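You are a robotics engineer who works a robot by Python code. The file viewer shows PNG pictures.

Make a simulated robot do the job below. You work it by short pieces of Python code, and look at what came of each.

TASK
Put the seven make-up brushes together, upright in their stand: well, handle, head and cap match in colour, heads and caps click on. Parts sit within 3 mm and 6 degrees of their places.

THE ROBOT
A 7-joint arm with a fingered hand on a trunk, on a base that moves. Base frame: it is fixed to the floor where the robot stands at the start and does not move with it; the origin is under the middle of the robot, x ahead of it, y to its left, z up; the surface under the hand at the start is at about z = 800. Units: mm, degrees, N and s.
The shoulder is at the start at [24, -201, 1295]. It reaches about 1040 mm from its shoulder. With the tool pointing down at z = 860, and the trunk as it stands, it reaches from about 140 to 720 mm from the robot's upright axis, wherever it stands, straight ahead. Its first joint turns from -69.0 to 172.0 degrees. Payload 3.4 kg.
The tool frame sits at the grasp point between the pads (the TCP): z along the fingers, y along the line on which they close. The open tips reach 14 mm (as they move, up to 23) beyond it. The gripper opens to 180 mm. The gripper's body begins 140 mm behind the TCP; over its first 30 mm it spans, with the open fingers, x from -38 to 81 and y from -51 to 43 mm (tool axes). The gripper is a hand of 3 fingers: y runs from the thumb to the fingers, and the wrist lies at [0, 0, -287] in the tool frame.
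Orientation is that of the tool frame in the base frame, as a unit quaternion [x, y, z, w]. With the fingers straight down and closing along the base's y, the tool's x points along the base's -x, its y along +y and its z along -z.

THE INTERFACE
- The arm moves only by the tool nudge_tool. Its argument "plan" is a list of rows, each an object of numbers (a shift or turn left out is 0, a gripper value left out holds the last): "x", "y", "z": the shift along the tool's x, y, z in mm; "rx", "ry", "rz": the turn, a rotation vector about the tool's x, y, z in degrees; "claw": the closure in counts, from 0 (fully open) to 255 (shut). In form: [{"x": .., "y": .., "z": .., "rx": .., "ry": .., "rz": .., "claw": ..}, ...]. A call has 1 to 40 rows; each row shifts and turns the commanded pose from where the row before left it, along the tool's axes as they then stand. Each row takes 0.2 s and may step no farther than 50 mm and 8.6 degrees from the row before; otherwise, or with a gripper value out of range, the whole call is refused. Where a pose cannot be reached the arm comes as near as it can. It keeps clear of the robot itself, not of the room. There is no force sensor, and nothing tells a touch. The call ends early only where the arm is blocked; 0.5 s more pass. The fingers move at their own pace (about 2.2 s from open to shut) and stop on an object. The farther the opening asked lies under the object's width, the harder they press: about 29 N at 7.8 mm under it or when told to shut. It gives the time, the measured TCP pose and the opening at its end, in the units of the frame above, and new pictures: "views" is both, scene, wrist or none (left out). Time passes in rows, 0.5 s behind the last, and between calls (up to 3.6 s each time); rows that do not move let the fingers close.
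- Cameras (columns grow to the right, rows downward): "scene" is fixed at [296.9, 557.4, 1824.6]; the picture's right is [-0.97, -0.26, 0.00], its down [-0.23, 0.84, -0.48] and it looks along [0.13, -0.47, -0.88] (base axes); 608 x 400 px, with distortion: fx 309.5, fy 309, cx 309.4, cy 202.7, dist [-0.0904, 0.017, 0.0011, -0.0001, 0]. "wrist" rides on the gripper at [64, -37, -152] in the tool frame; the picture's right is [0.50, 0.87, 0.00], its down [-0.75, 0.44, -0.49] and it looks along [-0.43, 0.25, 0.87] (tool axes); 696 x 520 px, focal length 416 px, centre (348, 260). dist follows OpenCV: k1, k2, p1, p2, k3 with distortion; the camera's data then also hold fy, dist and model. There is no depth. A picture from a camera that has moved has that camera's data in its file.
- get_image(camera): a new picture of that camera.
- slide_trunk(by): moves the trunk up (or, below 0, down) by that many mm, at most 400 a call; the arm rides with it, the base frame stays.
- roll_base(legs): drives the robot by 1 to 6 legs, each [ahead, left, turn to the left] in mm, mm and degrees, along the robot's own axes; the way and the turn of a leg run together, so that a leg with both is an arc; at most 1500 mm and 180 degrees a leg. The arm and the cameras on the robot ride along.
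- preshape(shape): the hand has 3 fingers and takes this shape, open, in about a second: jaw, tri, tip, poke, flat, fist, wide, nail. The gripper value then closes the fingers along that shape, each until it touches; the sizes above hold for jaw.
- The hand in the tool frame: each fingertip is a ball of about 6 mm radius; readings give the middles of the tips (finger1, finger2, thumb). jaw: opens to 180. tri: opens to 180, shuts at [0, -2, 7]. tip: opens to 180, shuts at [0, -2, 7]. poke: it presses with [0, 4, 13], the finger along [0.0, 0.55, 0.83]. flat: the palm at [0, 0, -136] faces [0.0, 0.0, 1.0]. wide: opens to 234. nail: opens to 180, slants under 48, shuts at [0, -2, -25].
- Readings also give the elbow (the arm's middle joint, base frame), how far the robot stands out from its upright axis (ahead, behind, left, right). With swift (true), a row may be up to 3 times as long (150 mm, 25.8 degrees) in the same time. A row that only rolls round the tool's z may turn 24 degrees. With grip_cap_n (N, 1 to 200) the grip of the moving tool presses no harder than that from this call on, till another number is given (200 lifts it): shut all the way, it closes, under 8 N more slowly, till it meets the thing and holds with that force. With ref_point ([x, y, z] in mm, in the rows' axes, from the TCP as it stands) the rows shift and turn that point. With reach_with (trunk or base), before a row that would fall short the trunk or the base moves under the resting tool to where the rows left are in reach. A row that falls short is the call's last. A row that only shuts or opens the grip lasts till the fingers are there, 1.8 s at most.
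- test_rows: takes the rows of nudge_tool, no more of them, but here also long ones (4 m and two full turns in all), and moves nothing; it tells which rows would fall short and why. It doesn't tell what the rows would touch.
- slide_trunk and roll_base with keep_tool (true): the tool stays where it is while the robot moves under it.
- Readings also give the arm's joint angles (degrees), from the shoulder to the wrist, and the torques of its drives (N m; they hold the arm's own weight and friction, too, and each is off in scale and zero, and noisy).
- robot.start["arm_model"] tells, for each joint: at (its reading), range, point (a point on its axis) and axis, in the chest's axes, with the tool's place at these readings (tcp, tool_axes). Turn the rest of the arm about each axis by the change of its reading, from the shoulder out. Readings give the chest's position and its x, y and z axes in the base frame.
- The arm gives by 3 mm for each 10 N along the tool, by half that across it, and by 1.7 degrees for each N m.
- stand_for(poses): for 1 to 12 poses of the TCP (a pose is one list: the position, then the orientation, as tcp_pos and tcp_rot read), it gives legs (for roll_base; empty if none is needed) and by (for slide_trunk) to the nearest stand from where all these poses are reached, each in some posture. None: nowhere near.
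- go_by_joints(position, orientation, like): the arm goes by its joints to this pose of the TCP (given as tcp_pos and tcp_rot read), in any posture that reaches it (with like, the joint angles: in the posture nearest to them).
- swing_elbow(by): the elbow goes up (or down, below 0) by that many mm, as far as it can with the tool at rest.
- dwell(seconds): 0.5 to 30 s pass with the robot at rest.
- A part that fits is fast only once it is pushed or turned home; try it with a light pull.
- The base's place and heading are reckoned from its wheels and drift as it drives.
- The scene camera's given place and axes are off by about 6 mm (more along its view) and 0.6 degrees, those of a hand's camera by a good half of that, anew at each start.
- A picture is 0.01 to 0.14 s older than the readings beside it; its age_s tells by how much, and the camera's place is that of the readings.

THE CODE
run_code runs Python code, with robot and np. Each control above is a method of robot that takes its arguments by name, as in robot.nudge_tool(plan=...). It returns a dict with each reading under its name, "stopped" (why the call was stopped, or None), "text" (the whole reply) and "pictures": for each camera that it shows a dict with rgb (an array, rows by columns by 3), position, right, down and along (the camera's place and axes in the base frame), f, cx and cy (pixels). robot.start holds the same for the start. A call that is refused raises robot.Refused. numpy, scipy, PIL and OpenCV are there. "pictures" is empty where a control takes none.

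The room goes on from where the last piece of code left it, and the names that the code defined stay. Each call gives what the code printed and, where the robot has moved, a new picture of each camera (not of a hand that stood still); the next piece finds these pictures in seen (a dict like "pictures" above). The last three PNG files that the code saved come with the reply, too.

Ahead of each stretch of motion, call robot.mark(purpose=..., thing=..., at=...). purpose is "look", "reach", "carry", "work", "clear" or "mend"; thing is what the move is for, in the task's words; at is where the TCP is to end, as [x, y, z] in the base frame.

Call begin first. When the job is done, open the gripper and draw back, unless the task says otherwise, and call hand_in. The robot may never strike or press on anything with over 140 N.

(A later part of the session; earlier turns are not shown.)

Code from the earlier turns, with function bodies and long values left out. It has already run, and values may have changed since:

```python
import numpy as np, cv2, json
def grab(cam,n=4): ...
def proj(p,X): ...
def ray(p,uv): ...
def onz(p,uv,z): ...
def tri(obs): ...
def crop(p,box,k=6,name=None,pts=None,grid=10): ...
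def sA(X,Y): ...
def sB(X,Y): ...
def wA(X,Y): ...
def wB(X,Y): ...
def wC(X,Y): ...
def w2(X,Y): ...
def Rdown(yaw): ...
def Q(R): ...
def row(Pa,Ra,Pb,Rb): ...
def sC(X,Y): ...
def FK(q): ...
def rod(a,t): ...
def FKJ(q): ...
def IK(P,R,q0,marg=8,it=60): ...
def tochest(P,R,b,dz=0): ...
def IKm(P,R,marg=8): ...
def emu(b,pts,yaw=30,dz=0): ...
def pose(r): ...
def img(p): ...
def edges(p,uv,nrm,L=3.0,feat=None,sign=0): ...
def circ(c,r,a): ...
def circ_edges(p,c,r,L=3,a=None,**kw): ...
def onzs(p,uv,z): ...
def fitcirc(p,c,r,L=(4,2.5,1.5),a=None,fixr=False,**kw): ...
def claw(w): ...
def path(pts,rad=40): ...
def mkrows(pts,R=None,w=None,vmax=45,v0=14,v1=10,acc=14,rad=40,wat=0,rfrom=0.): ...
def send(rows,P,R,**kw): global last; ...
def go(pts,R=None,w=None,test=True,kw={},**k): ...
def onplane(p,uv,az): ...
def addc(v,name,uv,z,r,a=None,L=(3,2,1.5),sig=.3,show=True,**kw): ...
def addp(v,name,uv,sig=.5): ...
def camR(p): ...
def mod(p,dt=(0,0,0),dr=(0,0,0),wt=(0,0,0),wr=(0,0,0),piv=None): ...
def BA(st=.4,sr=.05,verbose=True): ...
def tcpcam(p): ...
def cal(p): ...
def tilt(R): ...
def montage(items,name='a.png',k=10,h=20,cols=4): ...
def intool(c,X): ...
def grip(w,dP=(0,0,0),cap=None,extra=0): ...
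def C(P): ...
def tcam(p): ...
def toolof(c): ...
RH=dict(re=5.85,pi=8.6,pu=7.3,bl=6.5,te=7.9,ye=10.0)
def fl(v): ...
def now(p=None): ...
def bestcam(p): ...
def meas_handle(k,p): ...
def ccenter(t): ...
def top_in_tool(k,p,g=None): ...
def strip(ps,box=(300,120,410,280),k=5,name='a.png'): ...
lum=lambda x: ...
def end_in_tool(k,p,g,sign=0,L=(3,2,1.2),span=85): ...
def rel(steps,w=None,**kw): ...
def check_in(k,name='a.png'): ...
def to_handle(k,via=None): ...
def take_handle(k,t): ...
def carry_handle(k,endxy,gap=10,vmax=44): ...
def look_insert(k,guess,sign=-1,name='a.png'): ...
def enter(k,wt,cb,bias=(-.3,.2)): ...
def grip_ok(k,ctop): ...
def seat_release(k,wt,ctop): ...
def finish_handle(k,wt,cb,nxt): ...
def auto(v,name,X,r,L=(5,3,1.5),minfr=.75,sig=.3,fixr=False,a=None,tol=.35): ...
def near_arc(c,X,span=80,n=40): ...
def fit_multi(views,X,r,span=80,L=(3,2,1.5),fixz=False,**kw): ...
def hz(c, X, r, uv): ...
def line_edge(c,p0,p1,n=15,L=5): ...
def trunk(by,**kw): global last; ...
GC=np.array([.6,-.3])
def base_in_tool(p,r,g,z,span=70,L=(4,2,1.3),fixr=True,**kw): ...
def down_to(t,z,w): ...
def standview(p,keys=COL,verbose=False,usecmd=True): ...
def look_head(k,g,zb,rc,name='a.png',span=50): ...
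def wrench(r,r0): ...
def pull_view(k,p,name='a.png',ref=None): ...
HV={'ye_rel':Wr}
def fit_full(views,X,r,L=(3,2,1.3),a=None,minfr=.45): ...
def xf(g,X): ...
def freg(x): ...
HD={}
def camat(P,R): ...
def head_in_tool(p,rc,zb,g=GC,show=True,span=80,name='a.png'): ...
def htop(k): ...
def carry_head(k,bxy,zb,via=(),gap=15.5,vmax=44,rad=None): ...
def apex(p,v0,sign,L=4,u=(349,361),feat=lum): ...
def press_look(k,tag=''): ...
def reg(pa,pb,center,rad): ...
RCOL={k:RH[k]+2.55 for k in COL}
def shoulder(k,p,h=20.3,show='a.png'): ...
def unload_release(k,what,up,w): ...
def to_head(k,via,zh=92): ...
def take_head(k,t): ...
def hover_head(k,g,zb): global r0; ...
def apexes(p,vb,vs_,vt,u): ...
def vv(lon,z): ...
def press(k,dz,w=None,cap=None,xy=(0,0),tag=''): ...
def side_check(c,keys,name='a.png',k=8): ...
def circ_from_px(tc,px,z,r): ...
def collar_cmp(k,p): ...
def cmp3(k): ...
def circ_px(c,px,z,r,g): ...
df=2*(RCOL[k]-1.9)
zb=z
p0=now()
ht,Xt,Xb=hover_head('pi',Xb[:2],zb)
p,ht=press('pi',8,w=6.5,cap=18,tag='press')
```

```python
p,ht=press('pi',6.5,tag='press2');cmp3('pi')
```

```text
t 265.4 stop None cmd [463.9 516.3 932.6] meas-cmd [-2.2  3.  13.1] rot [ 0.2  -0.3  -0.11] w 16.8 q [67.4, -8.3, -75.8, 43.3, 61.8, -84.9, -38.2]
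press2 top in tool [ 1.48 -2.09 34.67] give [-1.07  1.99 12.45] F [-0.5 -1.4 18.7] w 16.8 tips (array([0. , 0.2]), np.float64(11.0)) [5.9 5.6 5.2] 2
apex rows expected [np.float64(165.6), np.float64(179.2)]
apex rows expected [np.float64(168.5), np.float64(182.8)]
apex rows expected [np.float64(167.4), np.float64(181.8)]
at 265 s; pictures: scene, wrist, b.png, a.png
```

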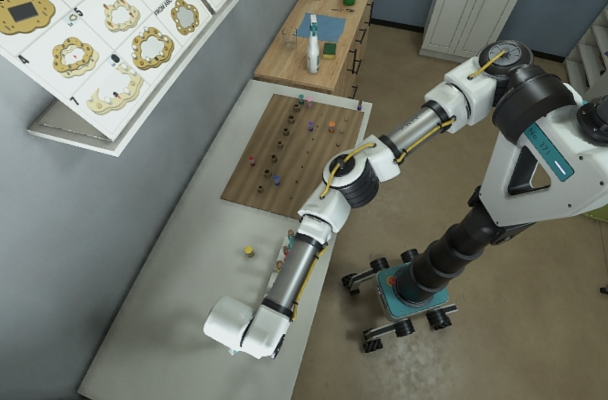

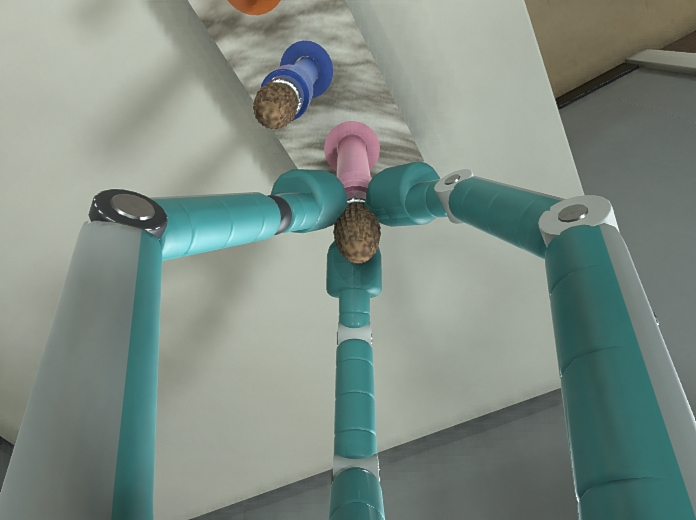

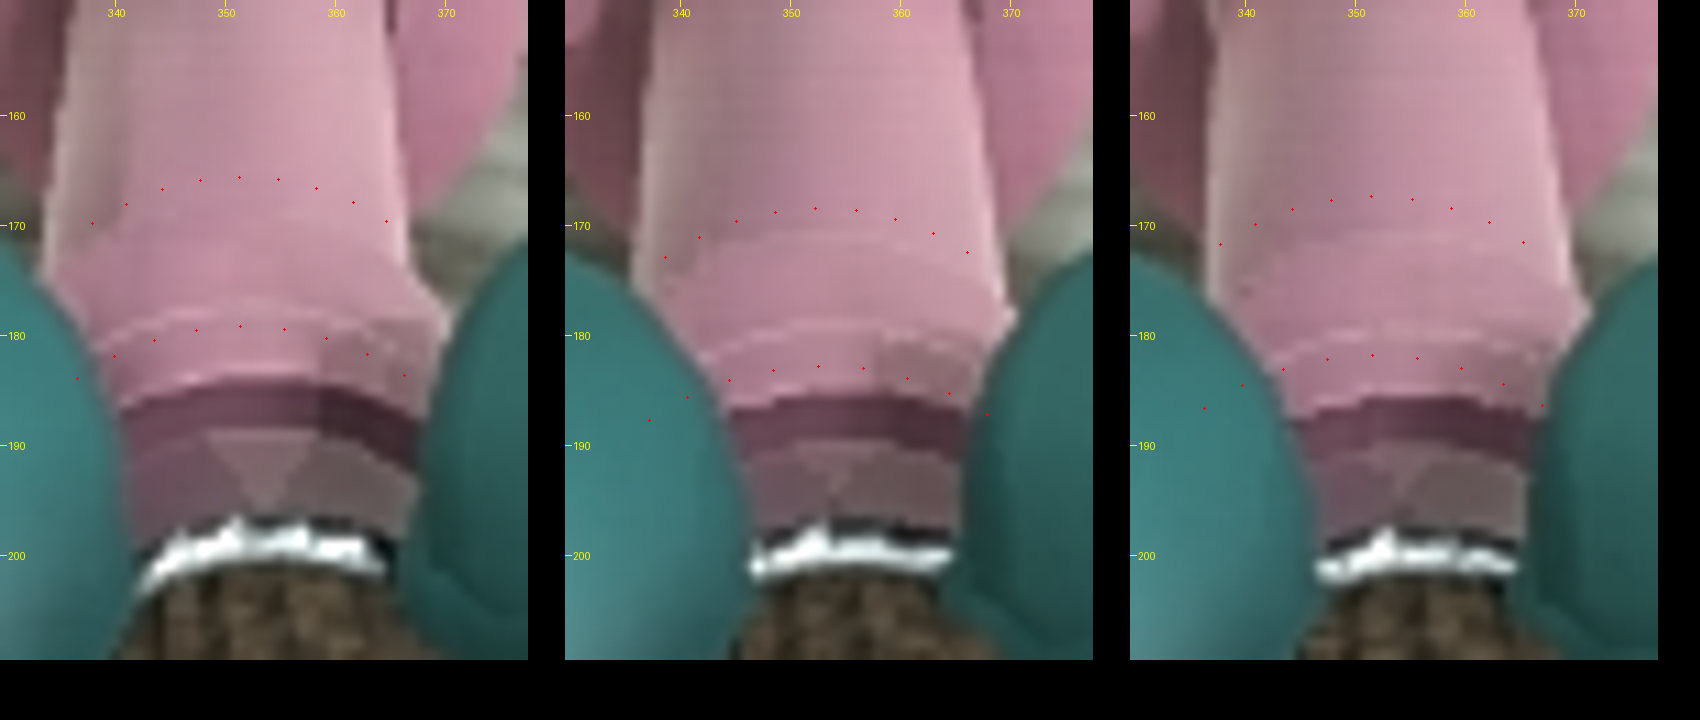

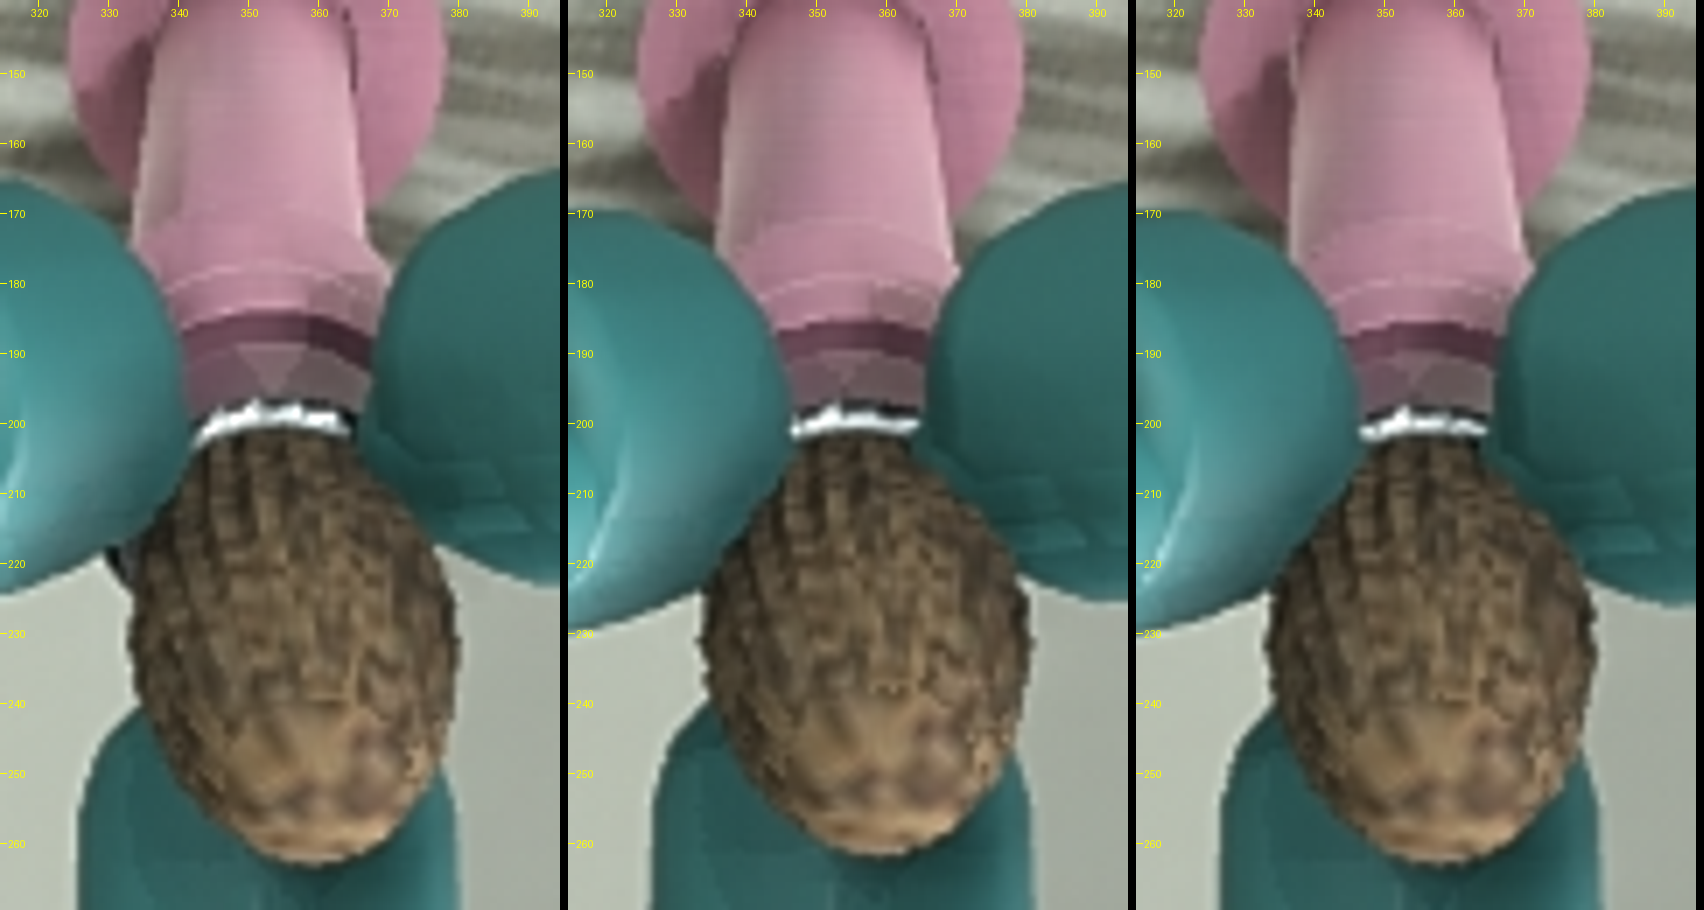

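```python
r=unload_release('pi','head',10.5,df+15)
p=grab('wrist',4);c=shoulder('pi',p);HV['pi_done']=p
u=collar_cmp('pi',p);crop(p,(320,140,390,280),7,'b.png',pts=u)
```

```text
t 267.0 stop None cmd [463.9 516.3 943.1] meas-cmd [-1.4  1.6  2.2] rot [ 0.06 -0.22  0.  ] w 32.9 q [67.2, -7.4, -75.5, 45.3, 61.6, -85.8, -37.2]
pi ['bl', 'pi'] lat -0.32 lon -0.56 r 11.16 model r 11.169999999999998 excess height if upright -2.3 q 0.11
apex rows expected [np.float64(169.9), np.float64(184.3)]
at 267 s; pictures: scene, wrist, a.png, b.png
```

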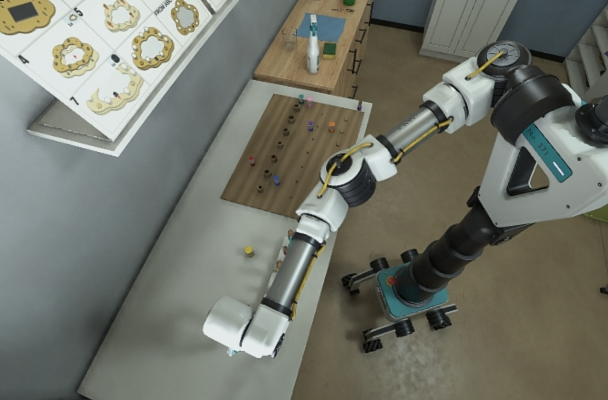

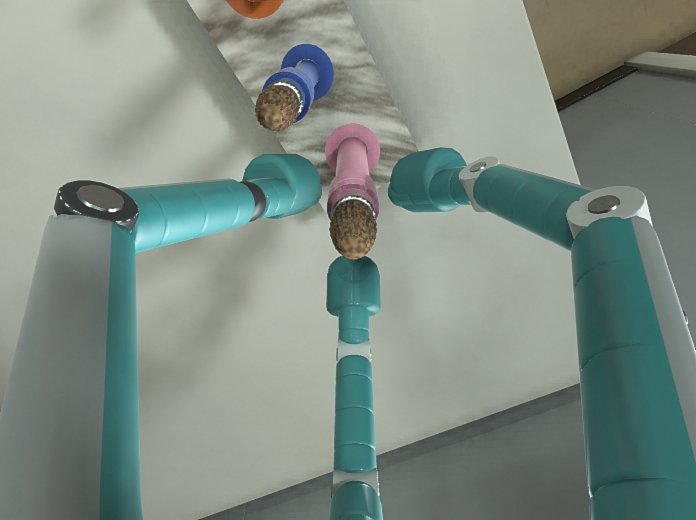

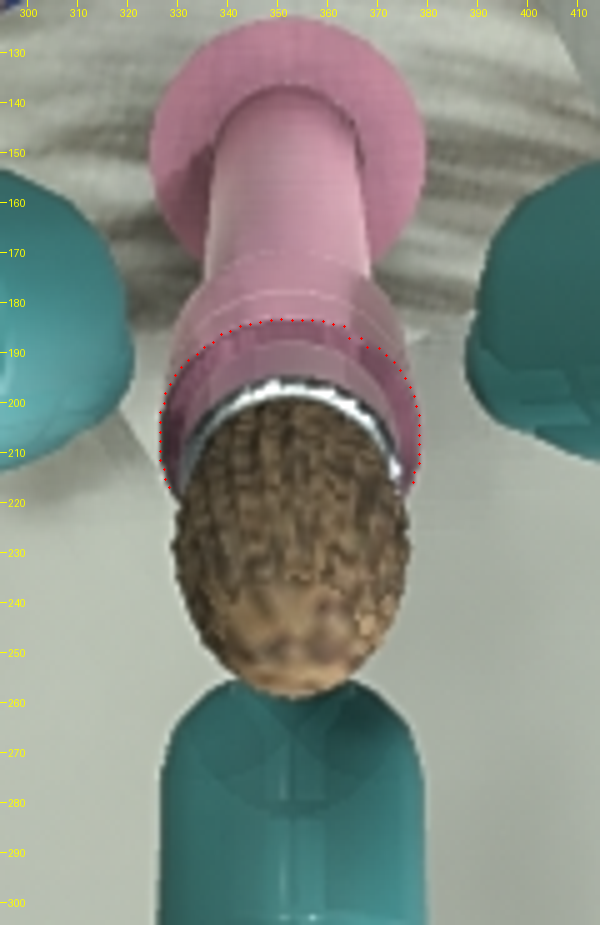

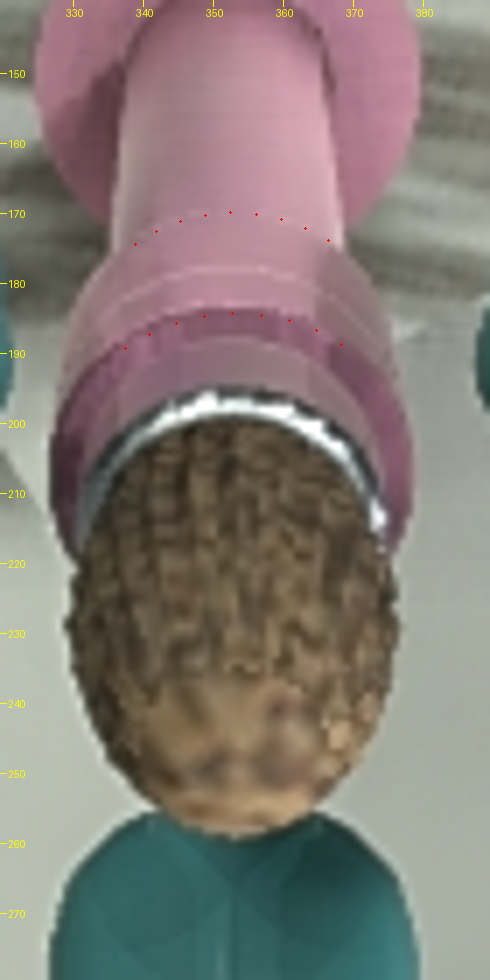

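```python
k='pu'
t=to_head('pu',[[458,140,1005],[420,-170,950]])
```

```text
t 273.8 stop None cmd [ 359.2 -529.8  891.2] meas-cmd [-2.   2.2 -0.5] rot [ 0.17 -0.19  0.  ] w 40.7 q [35.0, 109.8, -101.4, 95.1, 115.4, -26.7, -120.4]
pu base [ 357.3 -528.5  800.6] r 10.03 shoulder [ 356.9 -528.9  820.9] 9.92 model 9.95 in tool [ 0.89  0.79 91.14] [ 1.37  0.58 70.84]
at 274 s; pictures: scene, wrist, a.png
```

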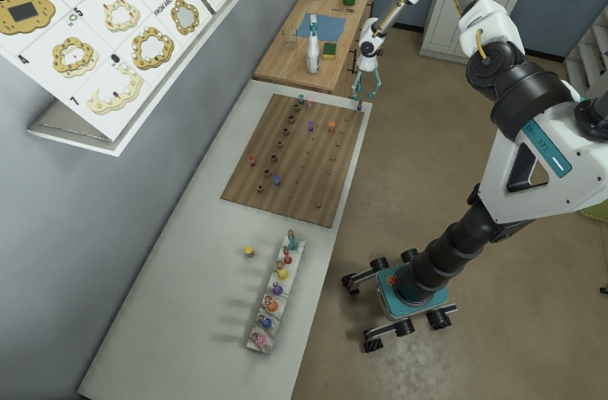

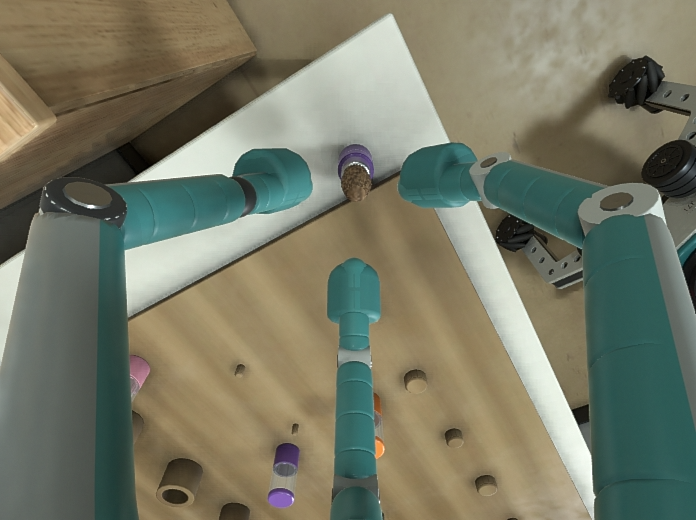

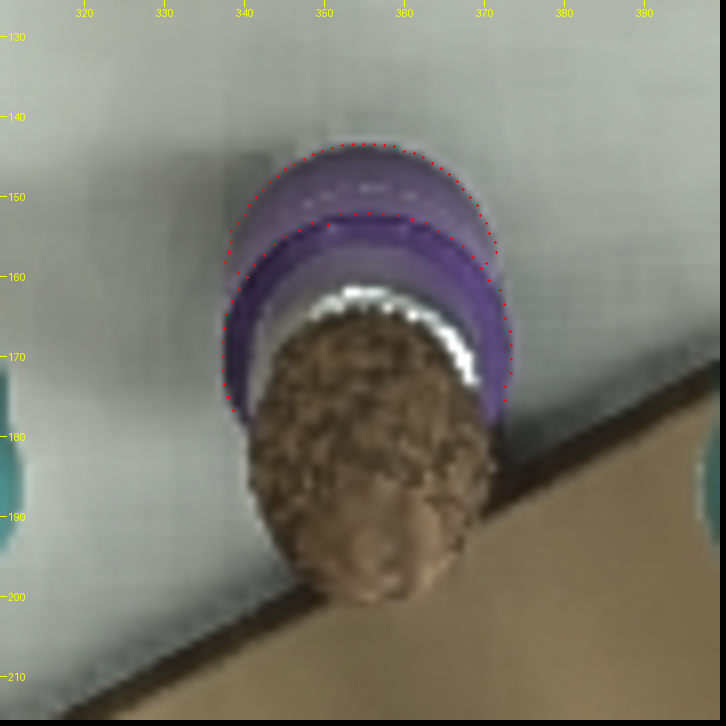

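```python
HD['pu']=np.array([357.2,-528.8,800.636]);GC0=GC;GC=np.array([.8,-.9])
Xb,zb=take_head('pu',t);print(Xb,zb)
```

```text
t 275.3 stop None cmd [ 358.1 -528.6  832.4] meas-cmd [-2.7  2.6  0.5] rot [ 0.17 -0.19  0.  ] w 31.9 q [36.6, 101.8, -107.7, 88.5, 119.2, -21.9, -123.1]
z by camera 32.1 by reading 31.5
base [-0.18 -0.81 32.04] 0.08 shoulder [ 0.23 -1.05 11.74] r 9.85 0.05
offset [-0.78 -0.03 -0.26]
t 276.7 stop None cmd [ 358.1 -528.6  832.4] meas-cmd [-2.2  2.4  0.2] rot [ 0.03 -0.11  0.  ] w 17.4 q [36.6, 101.7, -107.7, 88.3, 119.3, -21.9, -123.1]
tips [[9.8, 5.5, 5.9], [-10.1, 5.5, 6.2], [-0.4, -13.0, 6.0]]
(array([-0.1, -1.1]), np.float64(11.9))
base [ 0.52 -0.91 32.04] 0.05 shoulder [ 2.17 -1.87 11.74] r 8.66 0.13
[ 0.5246177  -0.90562307 32.03661658] 32.036616583646115
at 277 s; pictures: scene, wrist, a.png
```

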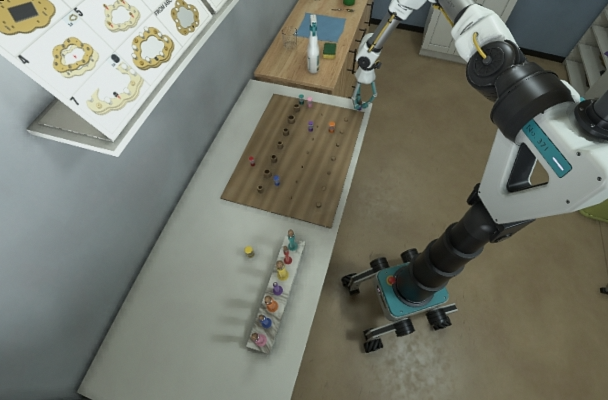

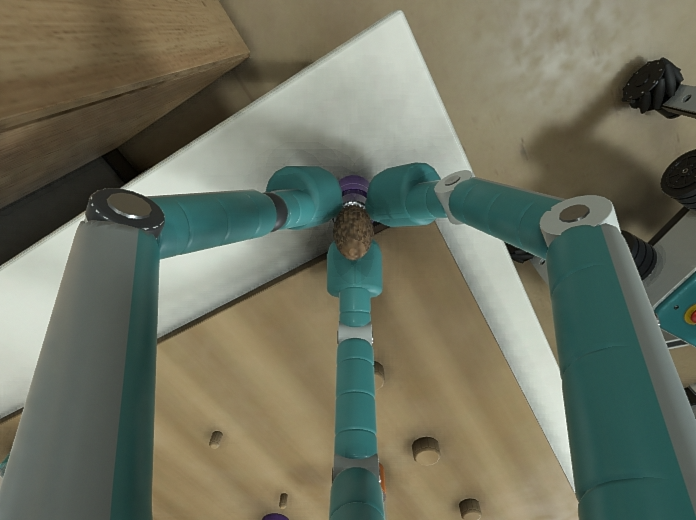

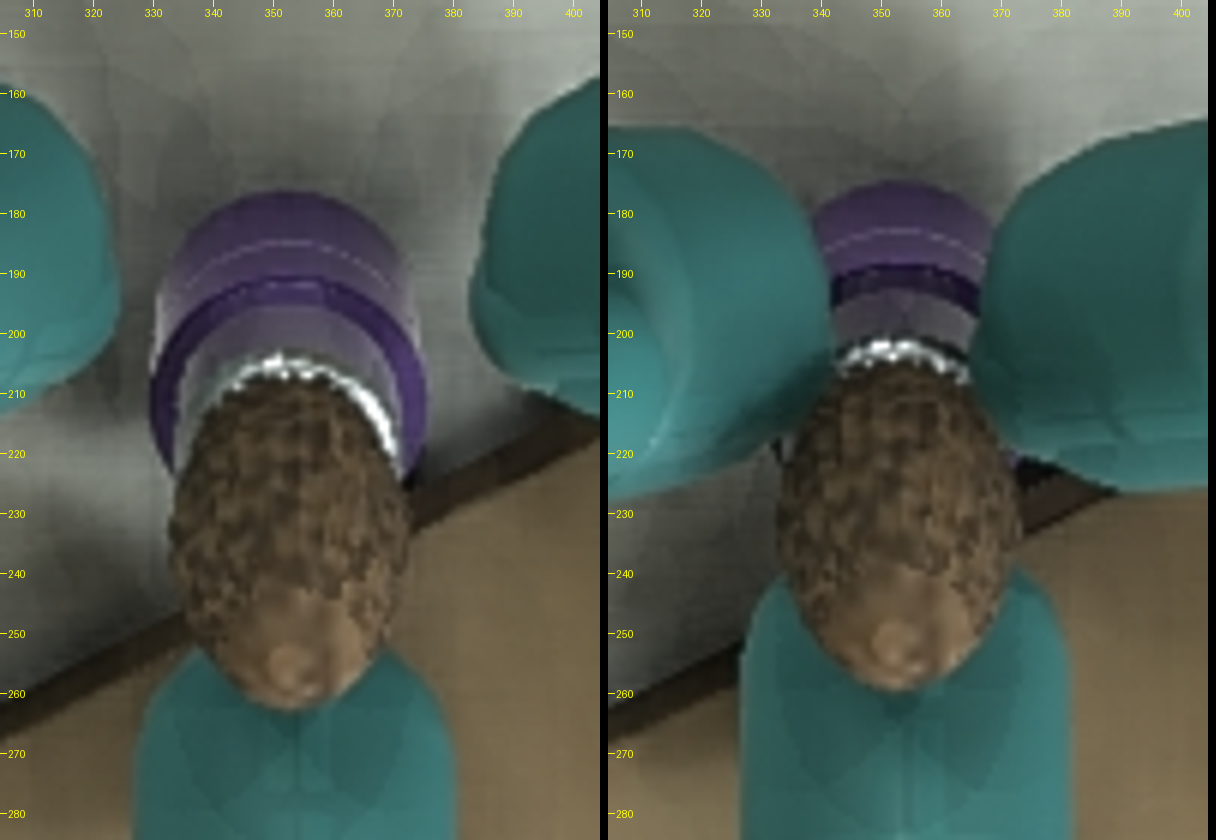

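```python
p0=now()
r=carry_head('pu',Xb[:2],zb,via=[[p0[0],p0[1],890],[425,-160,950],[461,130,1012],[459.5,348,1014]],rad=[30,80,90,16,16],vmax=48)
ht,Xt,Xb=hover_head('pu',Xb[:2],zb)
print(ht,Xt,Xb)
strip([HV['pu_g'],HV['pu_h']],(315,150,395,270),7,'c.png')
```

```text
t 283.3 stop None cmd [460.1 359.7 956.5] meas-cmd [-1.4  0.4  2.1] rot [ 0.03 -0.11  0.  ] w 15.5 q [58.4, 21.2, -71.6, 90.3, 60.5, -95.3, -25.2]
wells ['ye', 'pu', 'bl'] tool-cmd [-1.28  0.33  0.96] tilt [0.  0.1] handle top in tool [ 0.22 -0.52 47.1 ] base [ 0.71 -1.86 32.04] 0.12 diff [-0.48  1.35 15.06] [[10.2, 4.5, 6.4], [-10.1, 5.5, 6.2], [0.6, -12.9, 6.9]]
top edge [-0.29 -0.04 47.1 ] 0.16
[ 0.2238868  -0.51550203 47.09757619] [-0.28668885 -0.04443639 47.09757619] [ 0.70564715 -1.8637457  32.03661658]
at 283 s; pictures: scene, wrist, b.png, a.png, c.png
```

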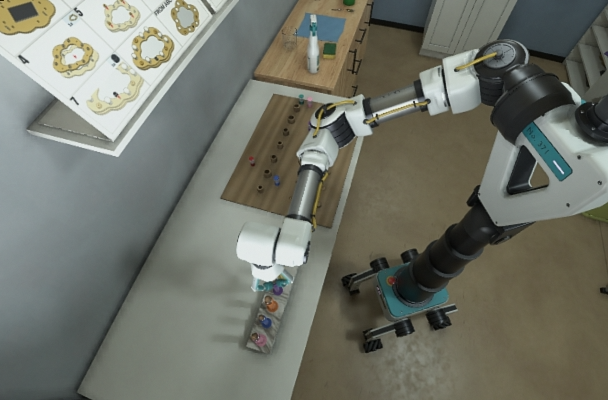

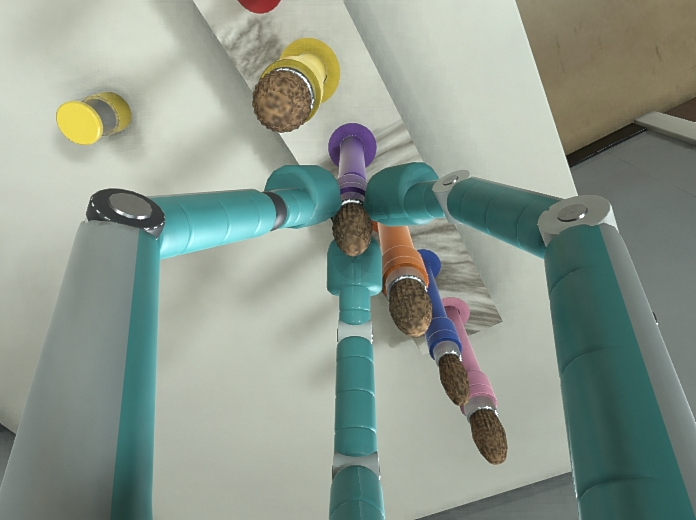

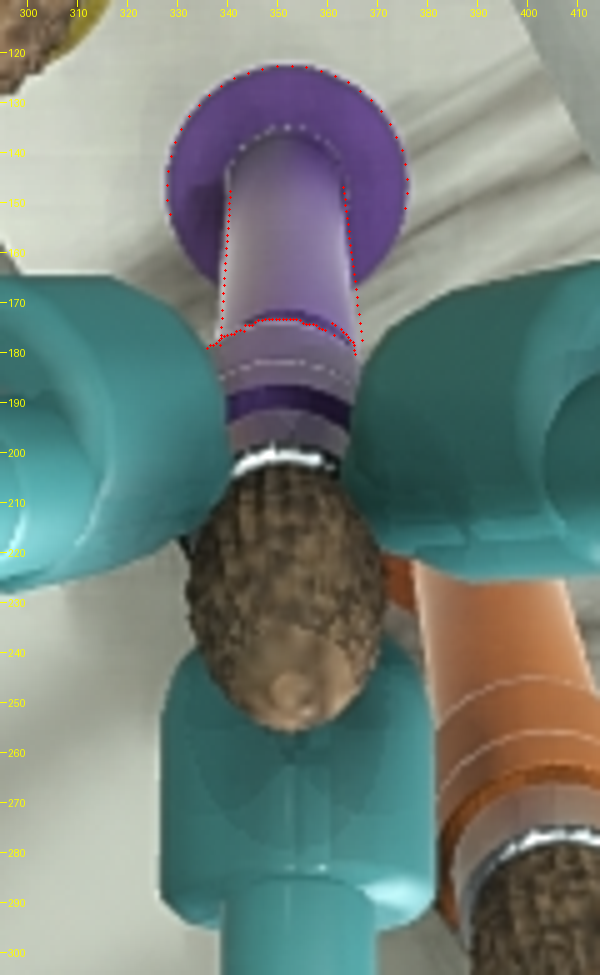

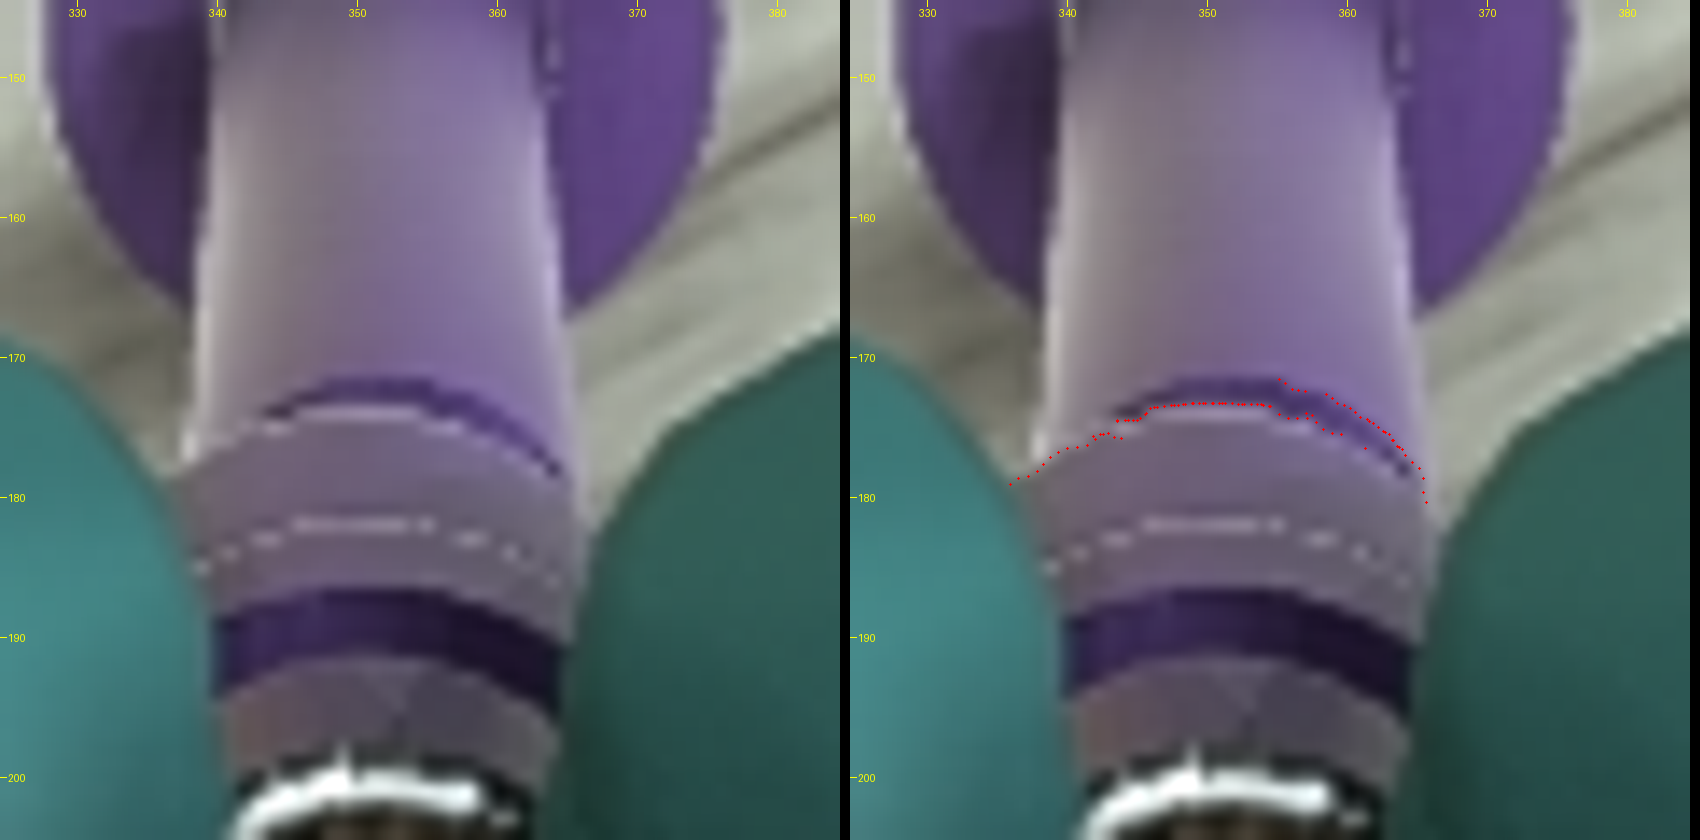

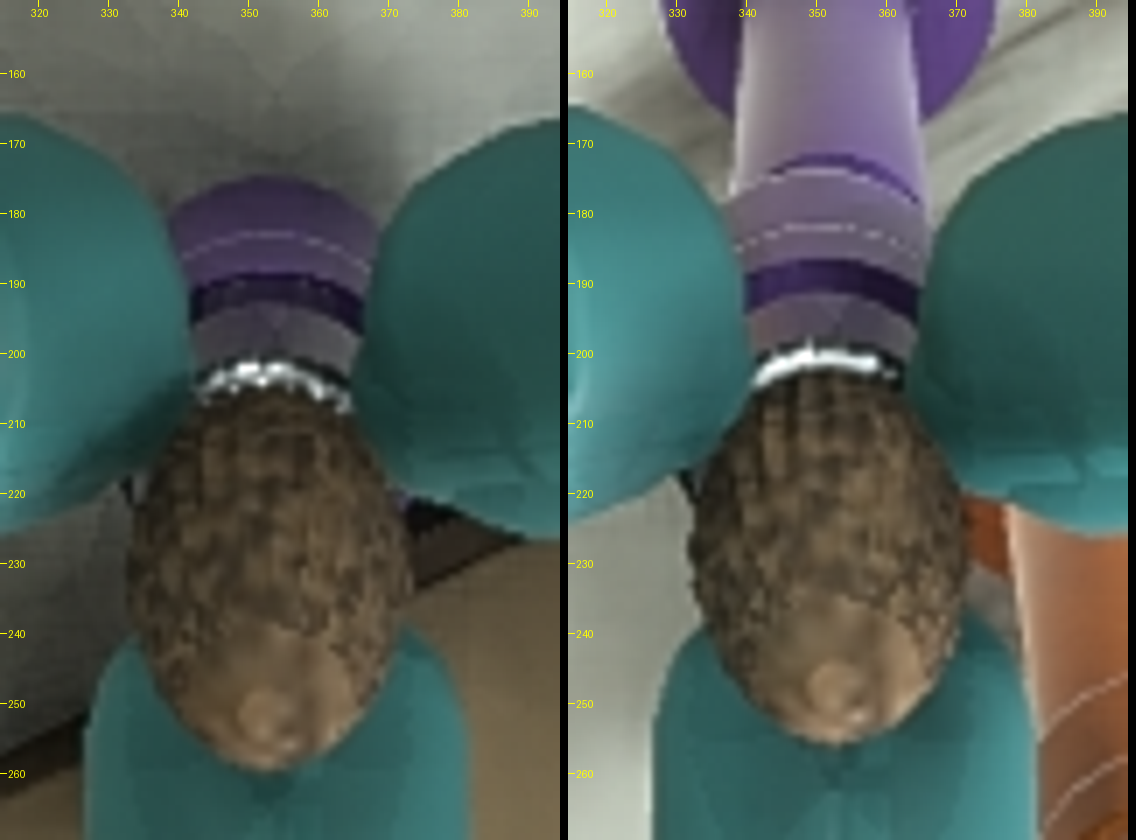

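```python
tc=tcam(HV['pu_h'])
b,e=circ_from_px(tc,[(336.5,178.8),(340,176.2),(344,174.3),(349.5,173.3),(356,174.3),(361,176.5),(364.5,179)],34.4,RCOL['pu']-.15)
tt,e2=circ_from_px(tc,[(344,173.4),(348,171.7),(352,171.2),(356,171.8),(360,173.5),(364,177.3)],47.1,RH['pu'])
d=(tt+ht[:2])/2-b;print(b,e,tt,e2,d)
assert np.abs(d).max()<1.8
PR=[]
robot.mark(purpose='work',thing='purple head',at=fl(htop('pu')+[0,0,31]))
r=rel([(d[0],d[1],1.8),(0,0,2.5),(0,0,2.5),(0,0,2.5)])
p,ht=press_look('pu','lowered')
strip([HV['pu_h'],p],(315,140,395,270),7)
```

```text
[-0.22616846 -1.84651343] 0.11836174248712084 [-0.20347148 -0.91956924] 0.01634244198423218 [0.23637612 1.12897779]
t 284.6 stop None cmd [459.3 360.5 947.2] meas-cmd [-0.5  2.7  3.2] rot [0.08 0.14 0.  ] w 15.3 q [58.0, 20.9, -71.9, 89.6, 60.0, -94.6, -25.4]
lowered top in tool [-0.21 -2.04 39.99] give [-1.51  0.62  3.16] F [0.2 0.7 3.9] w 15.3 tips (array([ 0.3, -0.8]), np.float64(12.1)) [6.4 6.2 6.9] 3
at 285 s; pictures: scene, wrist, a.png
```

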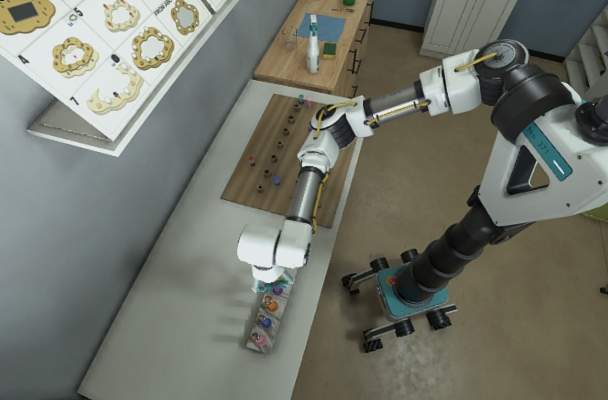

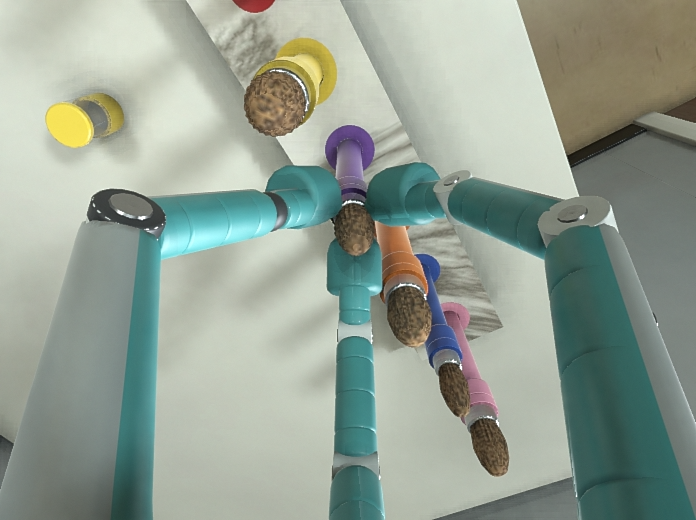

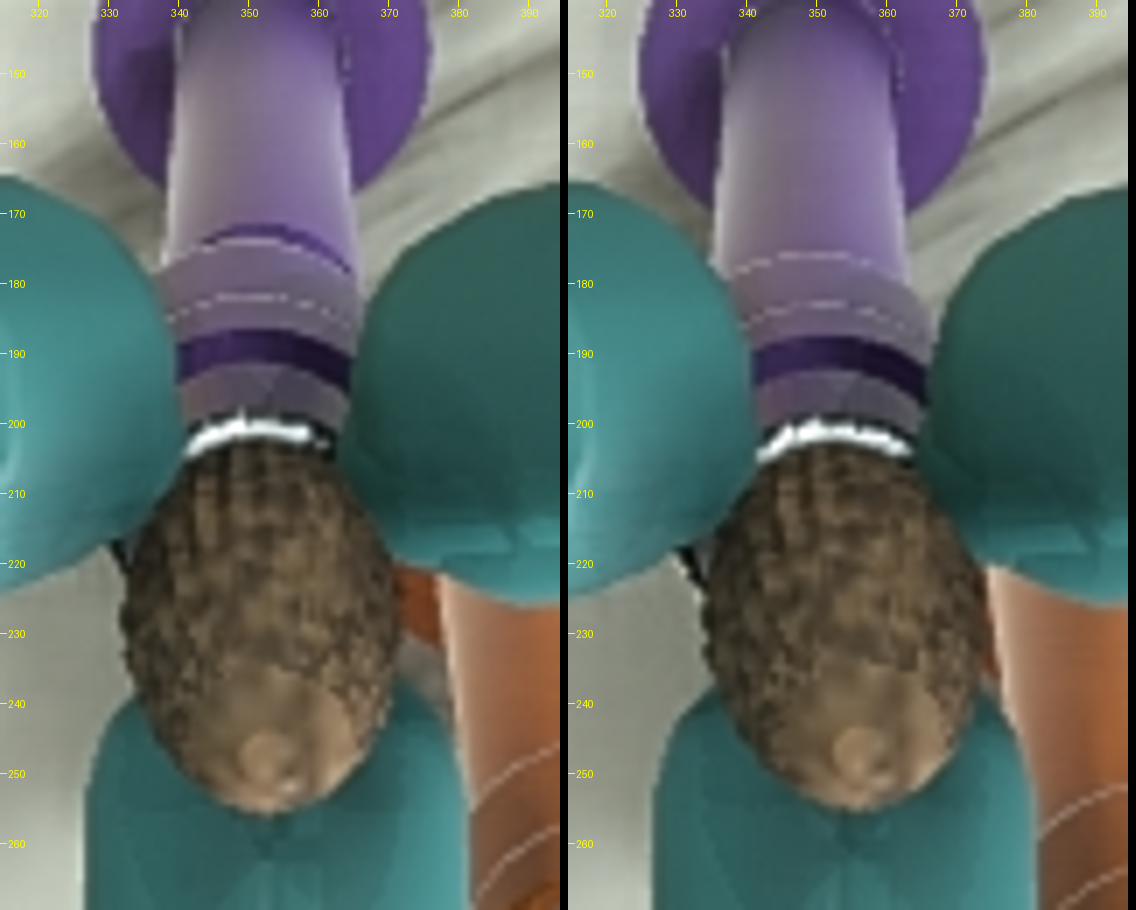

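```python
p,ht=press('pu',14.5,w=4.5,cap=18,xy=(-.7,-.6),tag='press');cmp3('pu')
```

```text
t 286.6 stop None cmd [460.3 360.3 932.7] meas-cmd [-1.1  3.7 10.3] rot [ 0.25 -0.05 -0.11] w 17.8 q [57.6, 20.5, -72.2, 88.1, 59.5, -93.5, -26.3]
press top in tool [ 2.01 -2.07 31.89] give [-0.57  1.87  9.56] F [-1.5 -0.5 16.5] w 17.8 tips (array([-1.1, -2. ]), np.float64(10.9)) [4.5 5.  5.7] 3
apex rows expected [np.float64(169.7), np.float64(183.5)]
apex rows expected [np.float64(170.9), np.float64(185.6)]
at 287 s; pictures: scene, wrist, b.png, a.png
```

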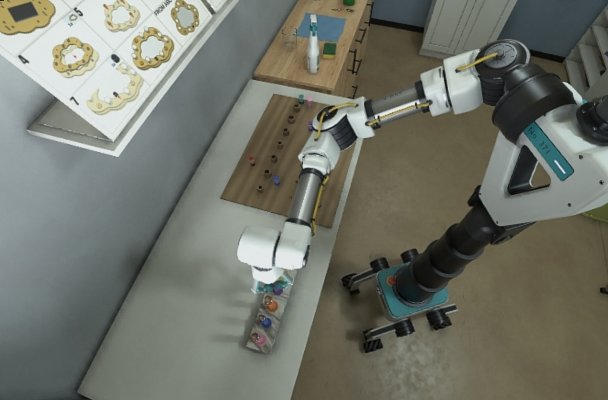

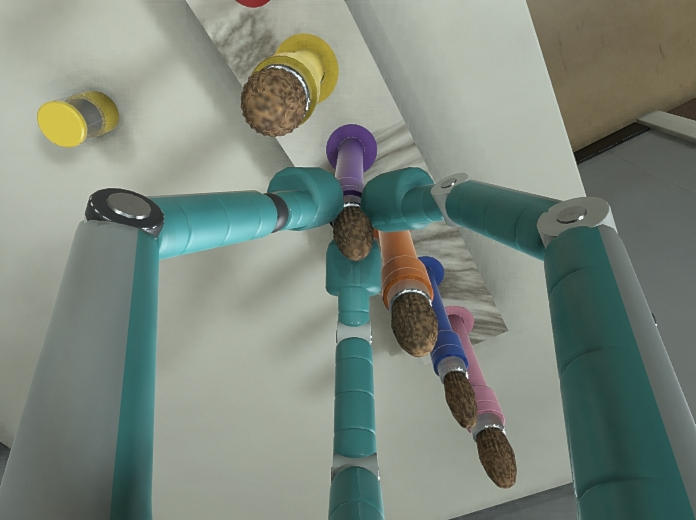

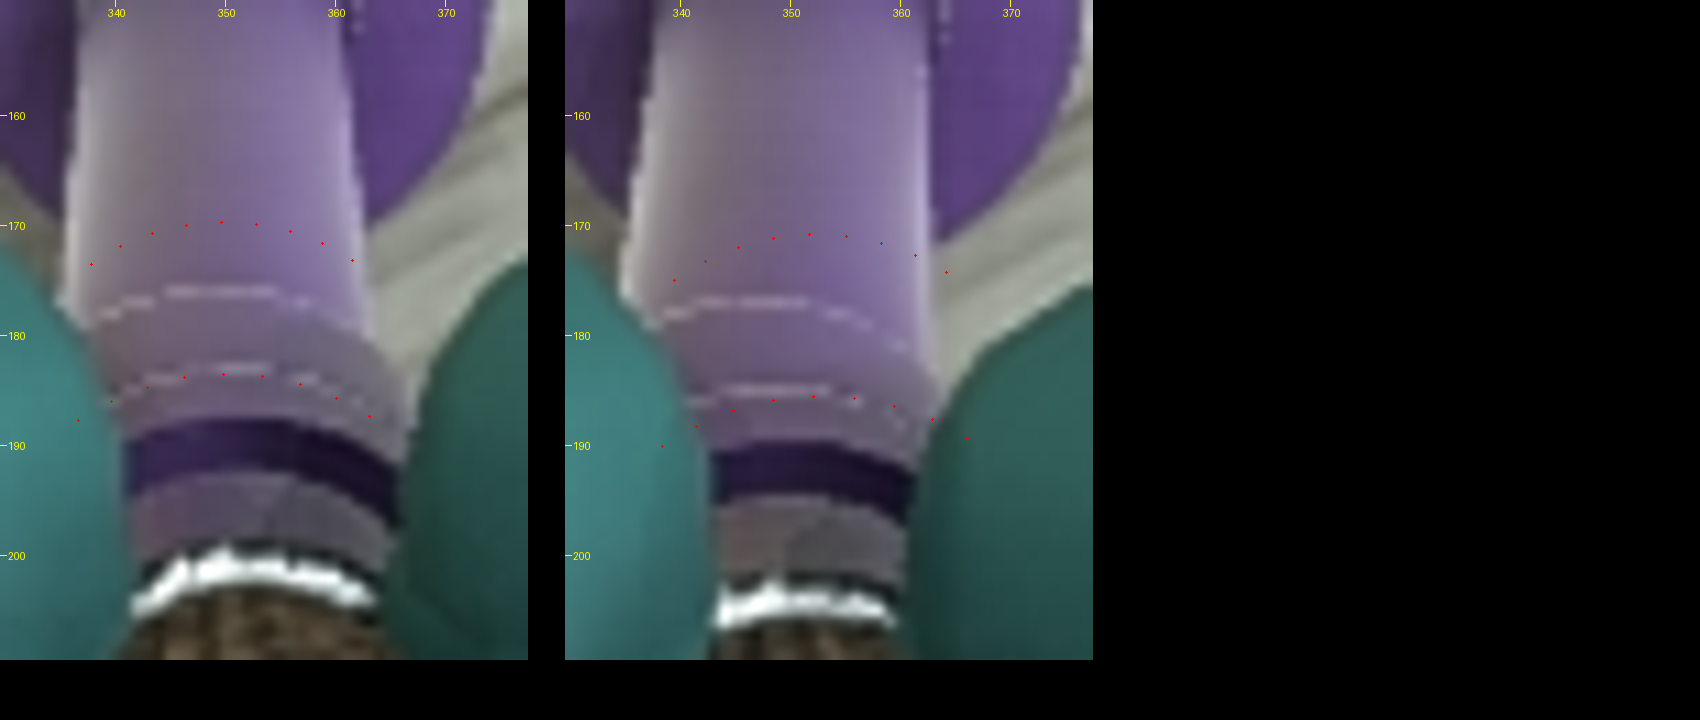

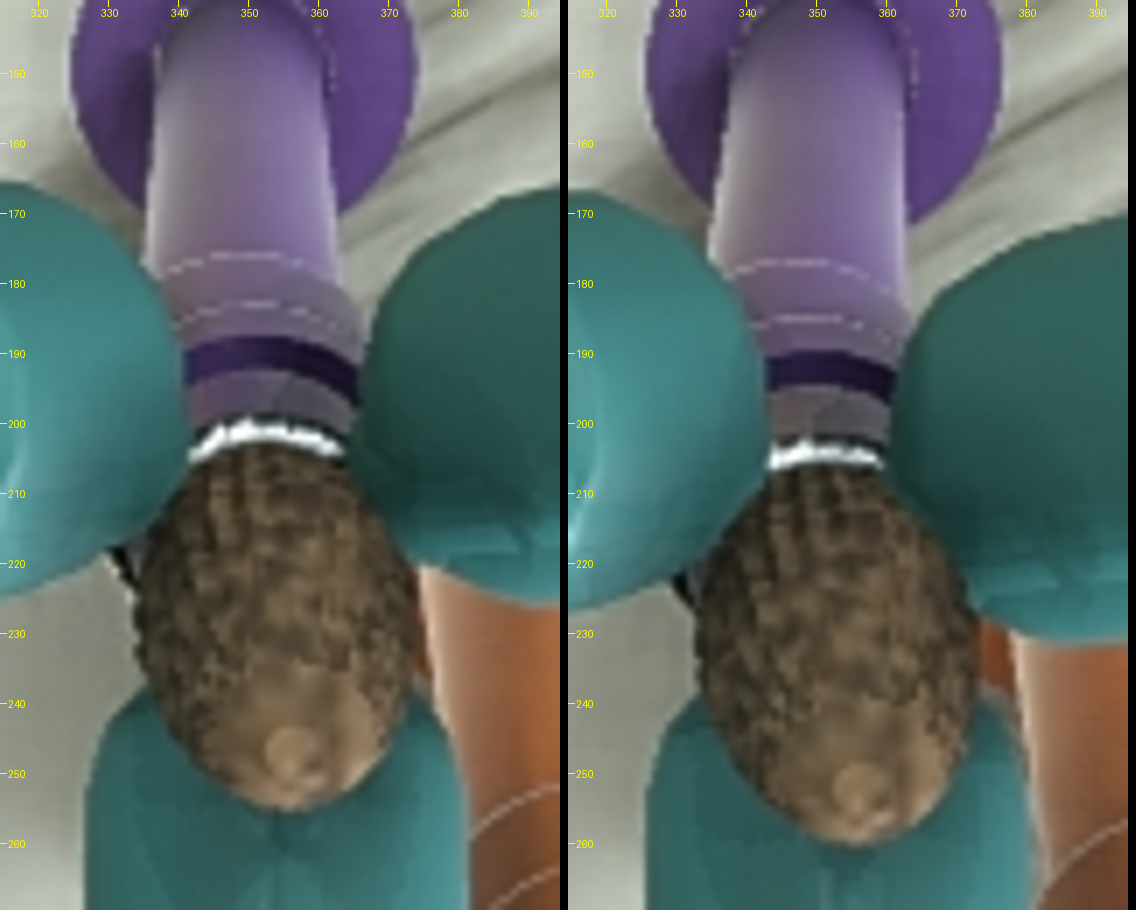

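```python
p,ht=press('pu',2.4,xy=(1.4,.7),tag='press2');cmp3('pu')
```

```text
t 287.4 stop None cmd [458.7 360.3 930.3] meas-cmd [-0.5  2.8 11.3] rot [ 0.28 -0.17 -0.11] w 18.2 q [57.4, 20.5, -72.2, 88.2, 59.3, -93.3, -26.2]
press2 top in tool [ 0.87 -2.43 30.44] give [-0.23  1.63 10.52] F [-0.5  0.8 18.2] w 18.2 tips (array([-0.6, -1.8]), np.float64(11.1)) [4.  5.  5.7] 4
apex rows expected [np.float64(169.7), np.float64(183.5)]
apex rows expected [np.float64(170.9), np.float64(185.7)]
apex rows expected [np.float64(173.6), np.float64(188.8)]
at 287 s; pictures: scene, wrist, b.png, a.png
```

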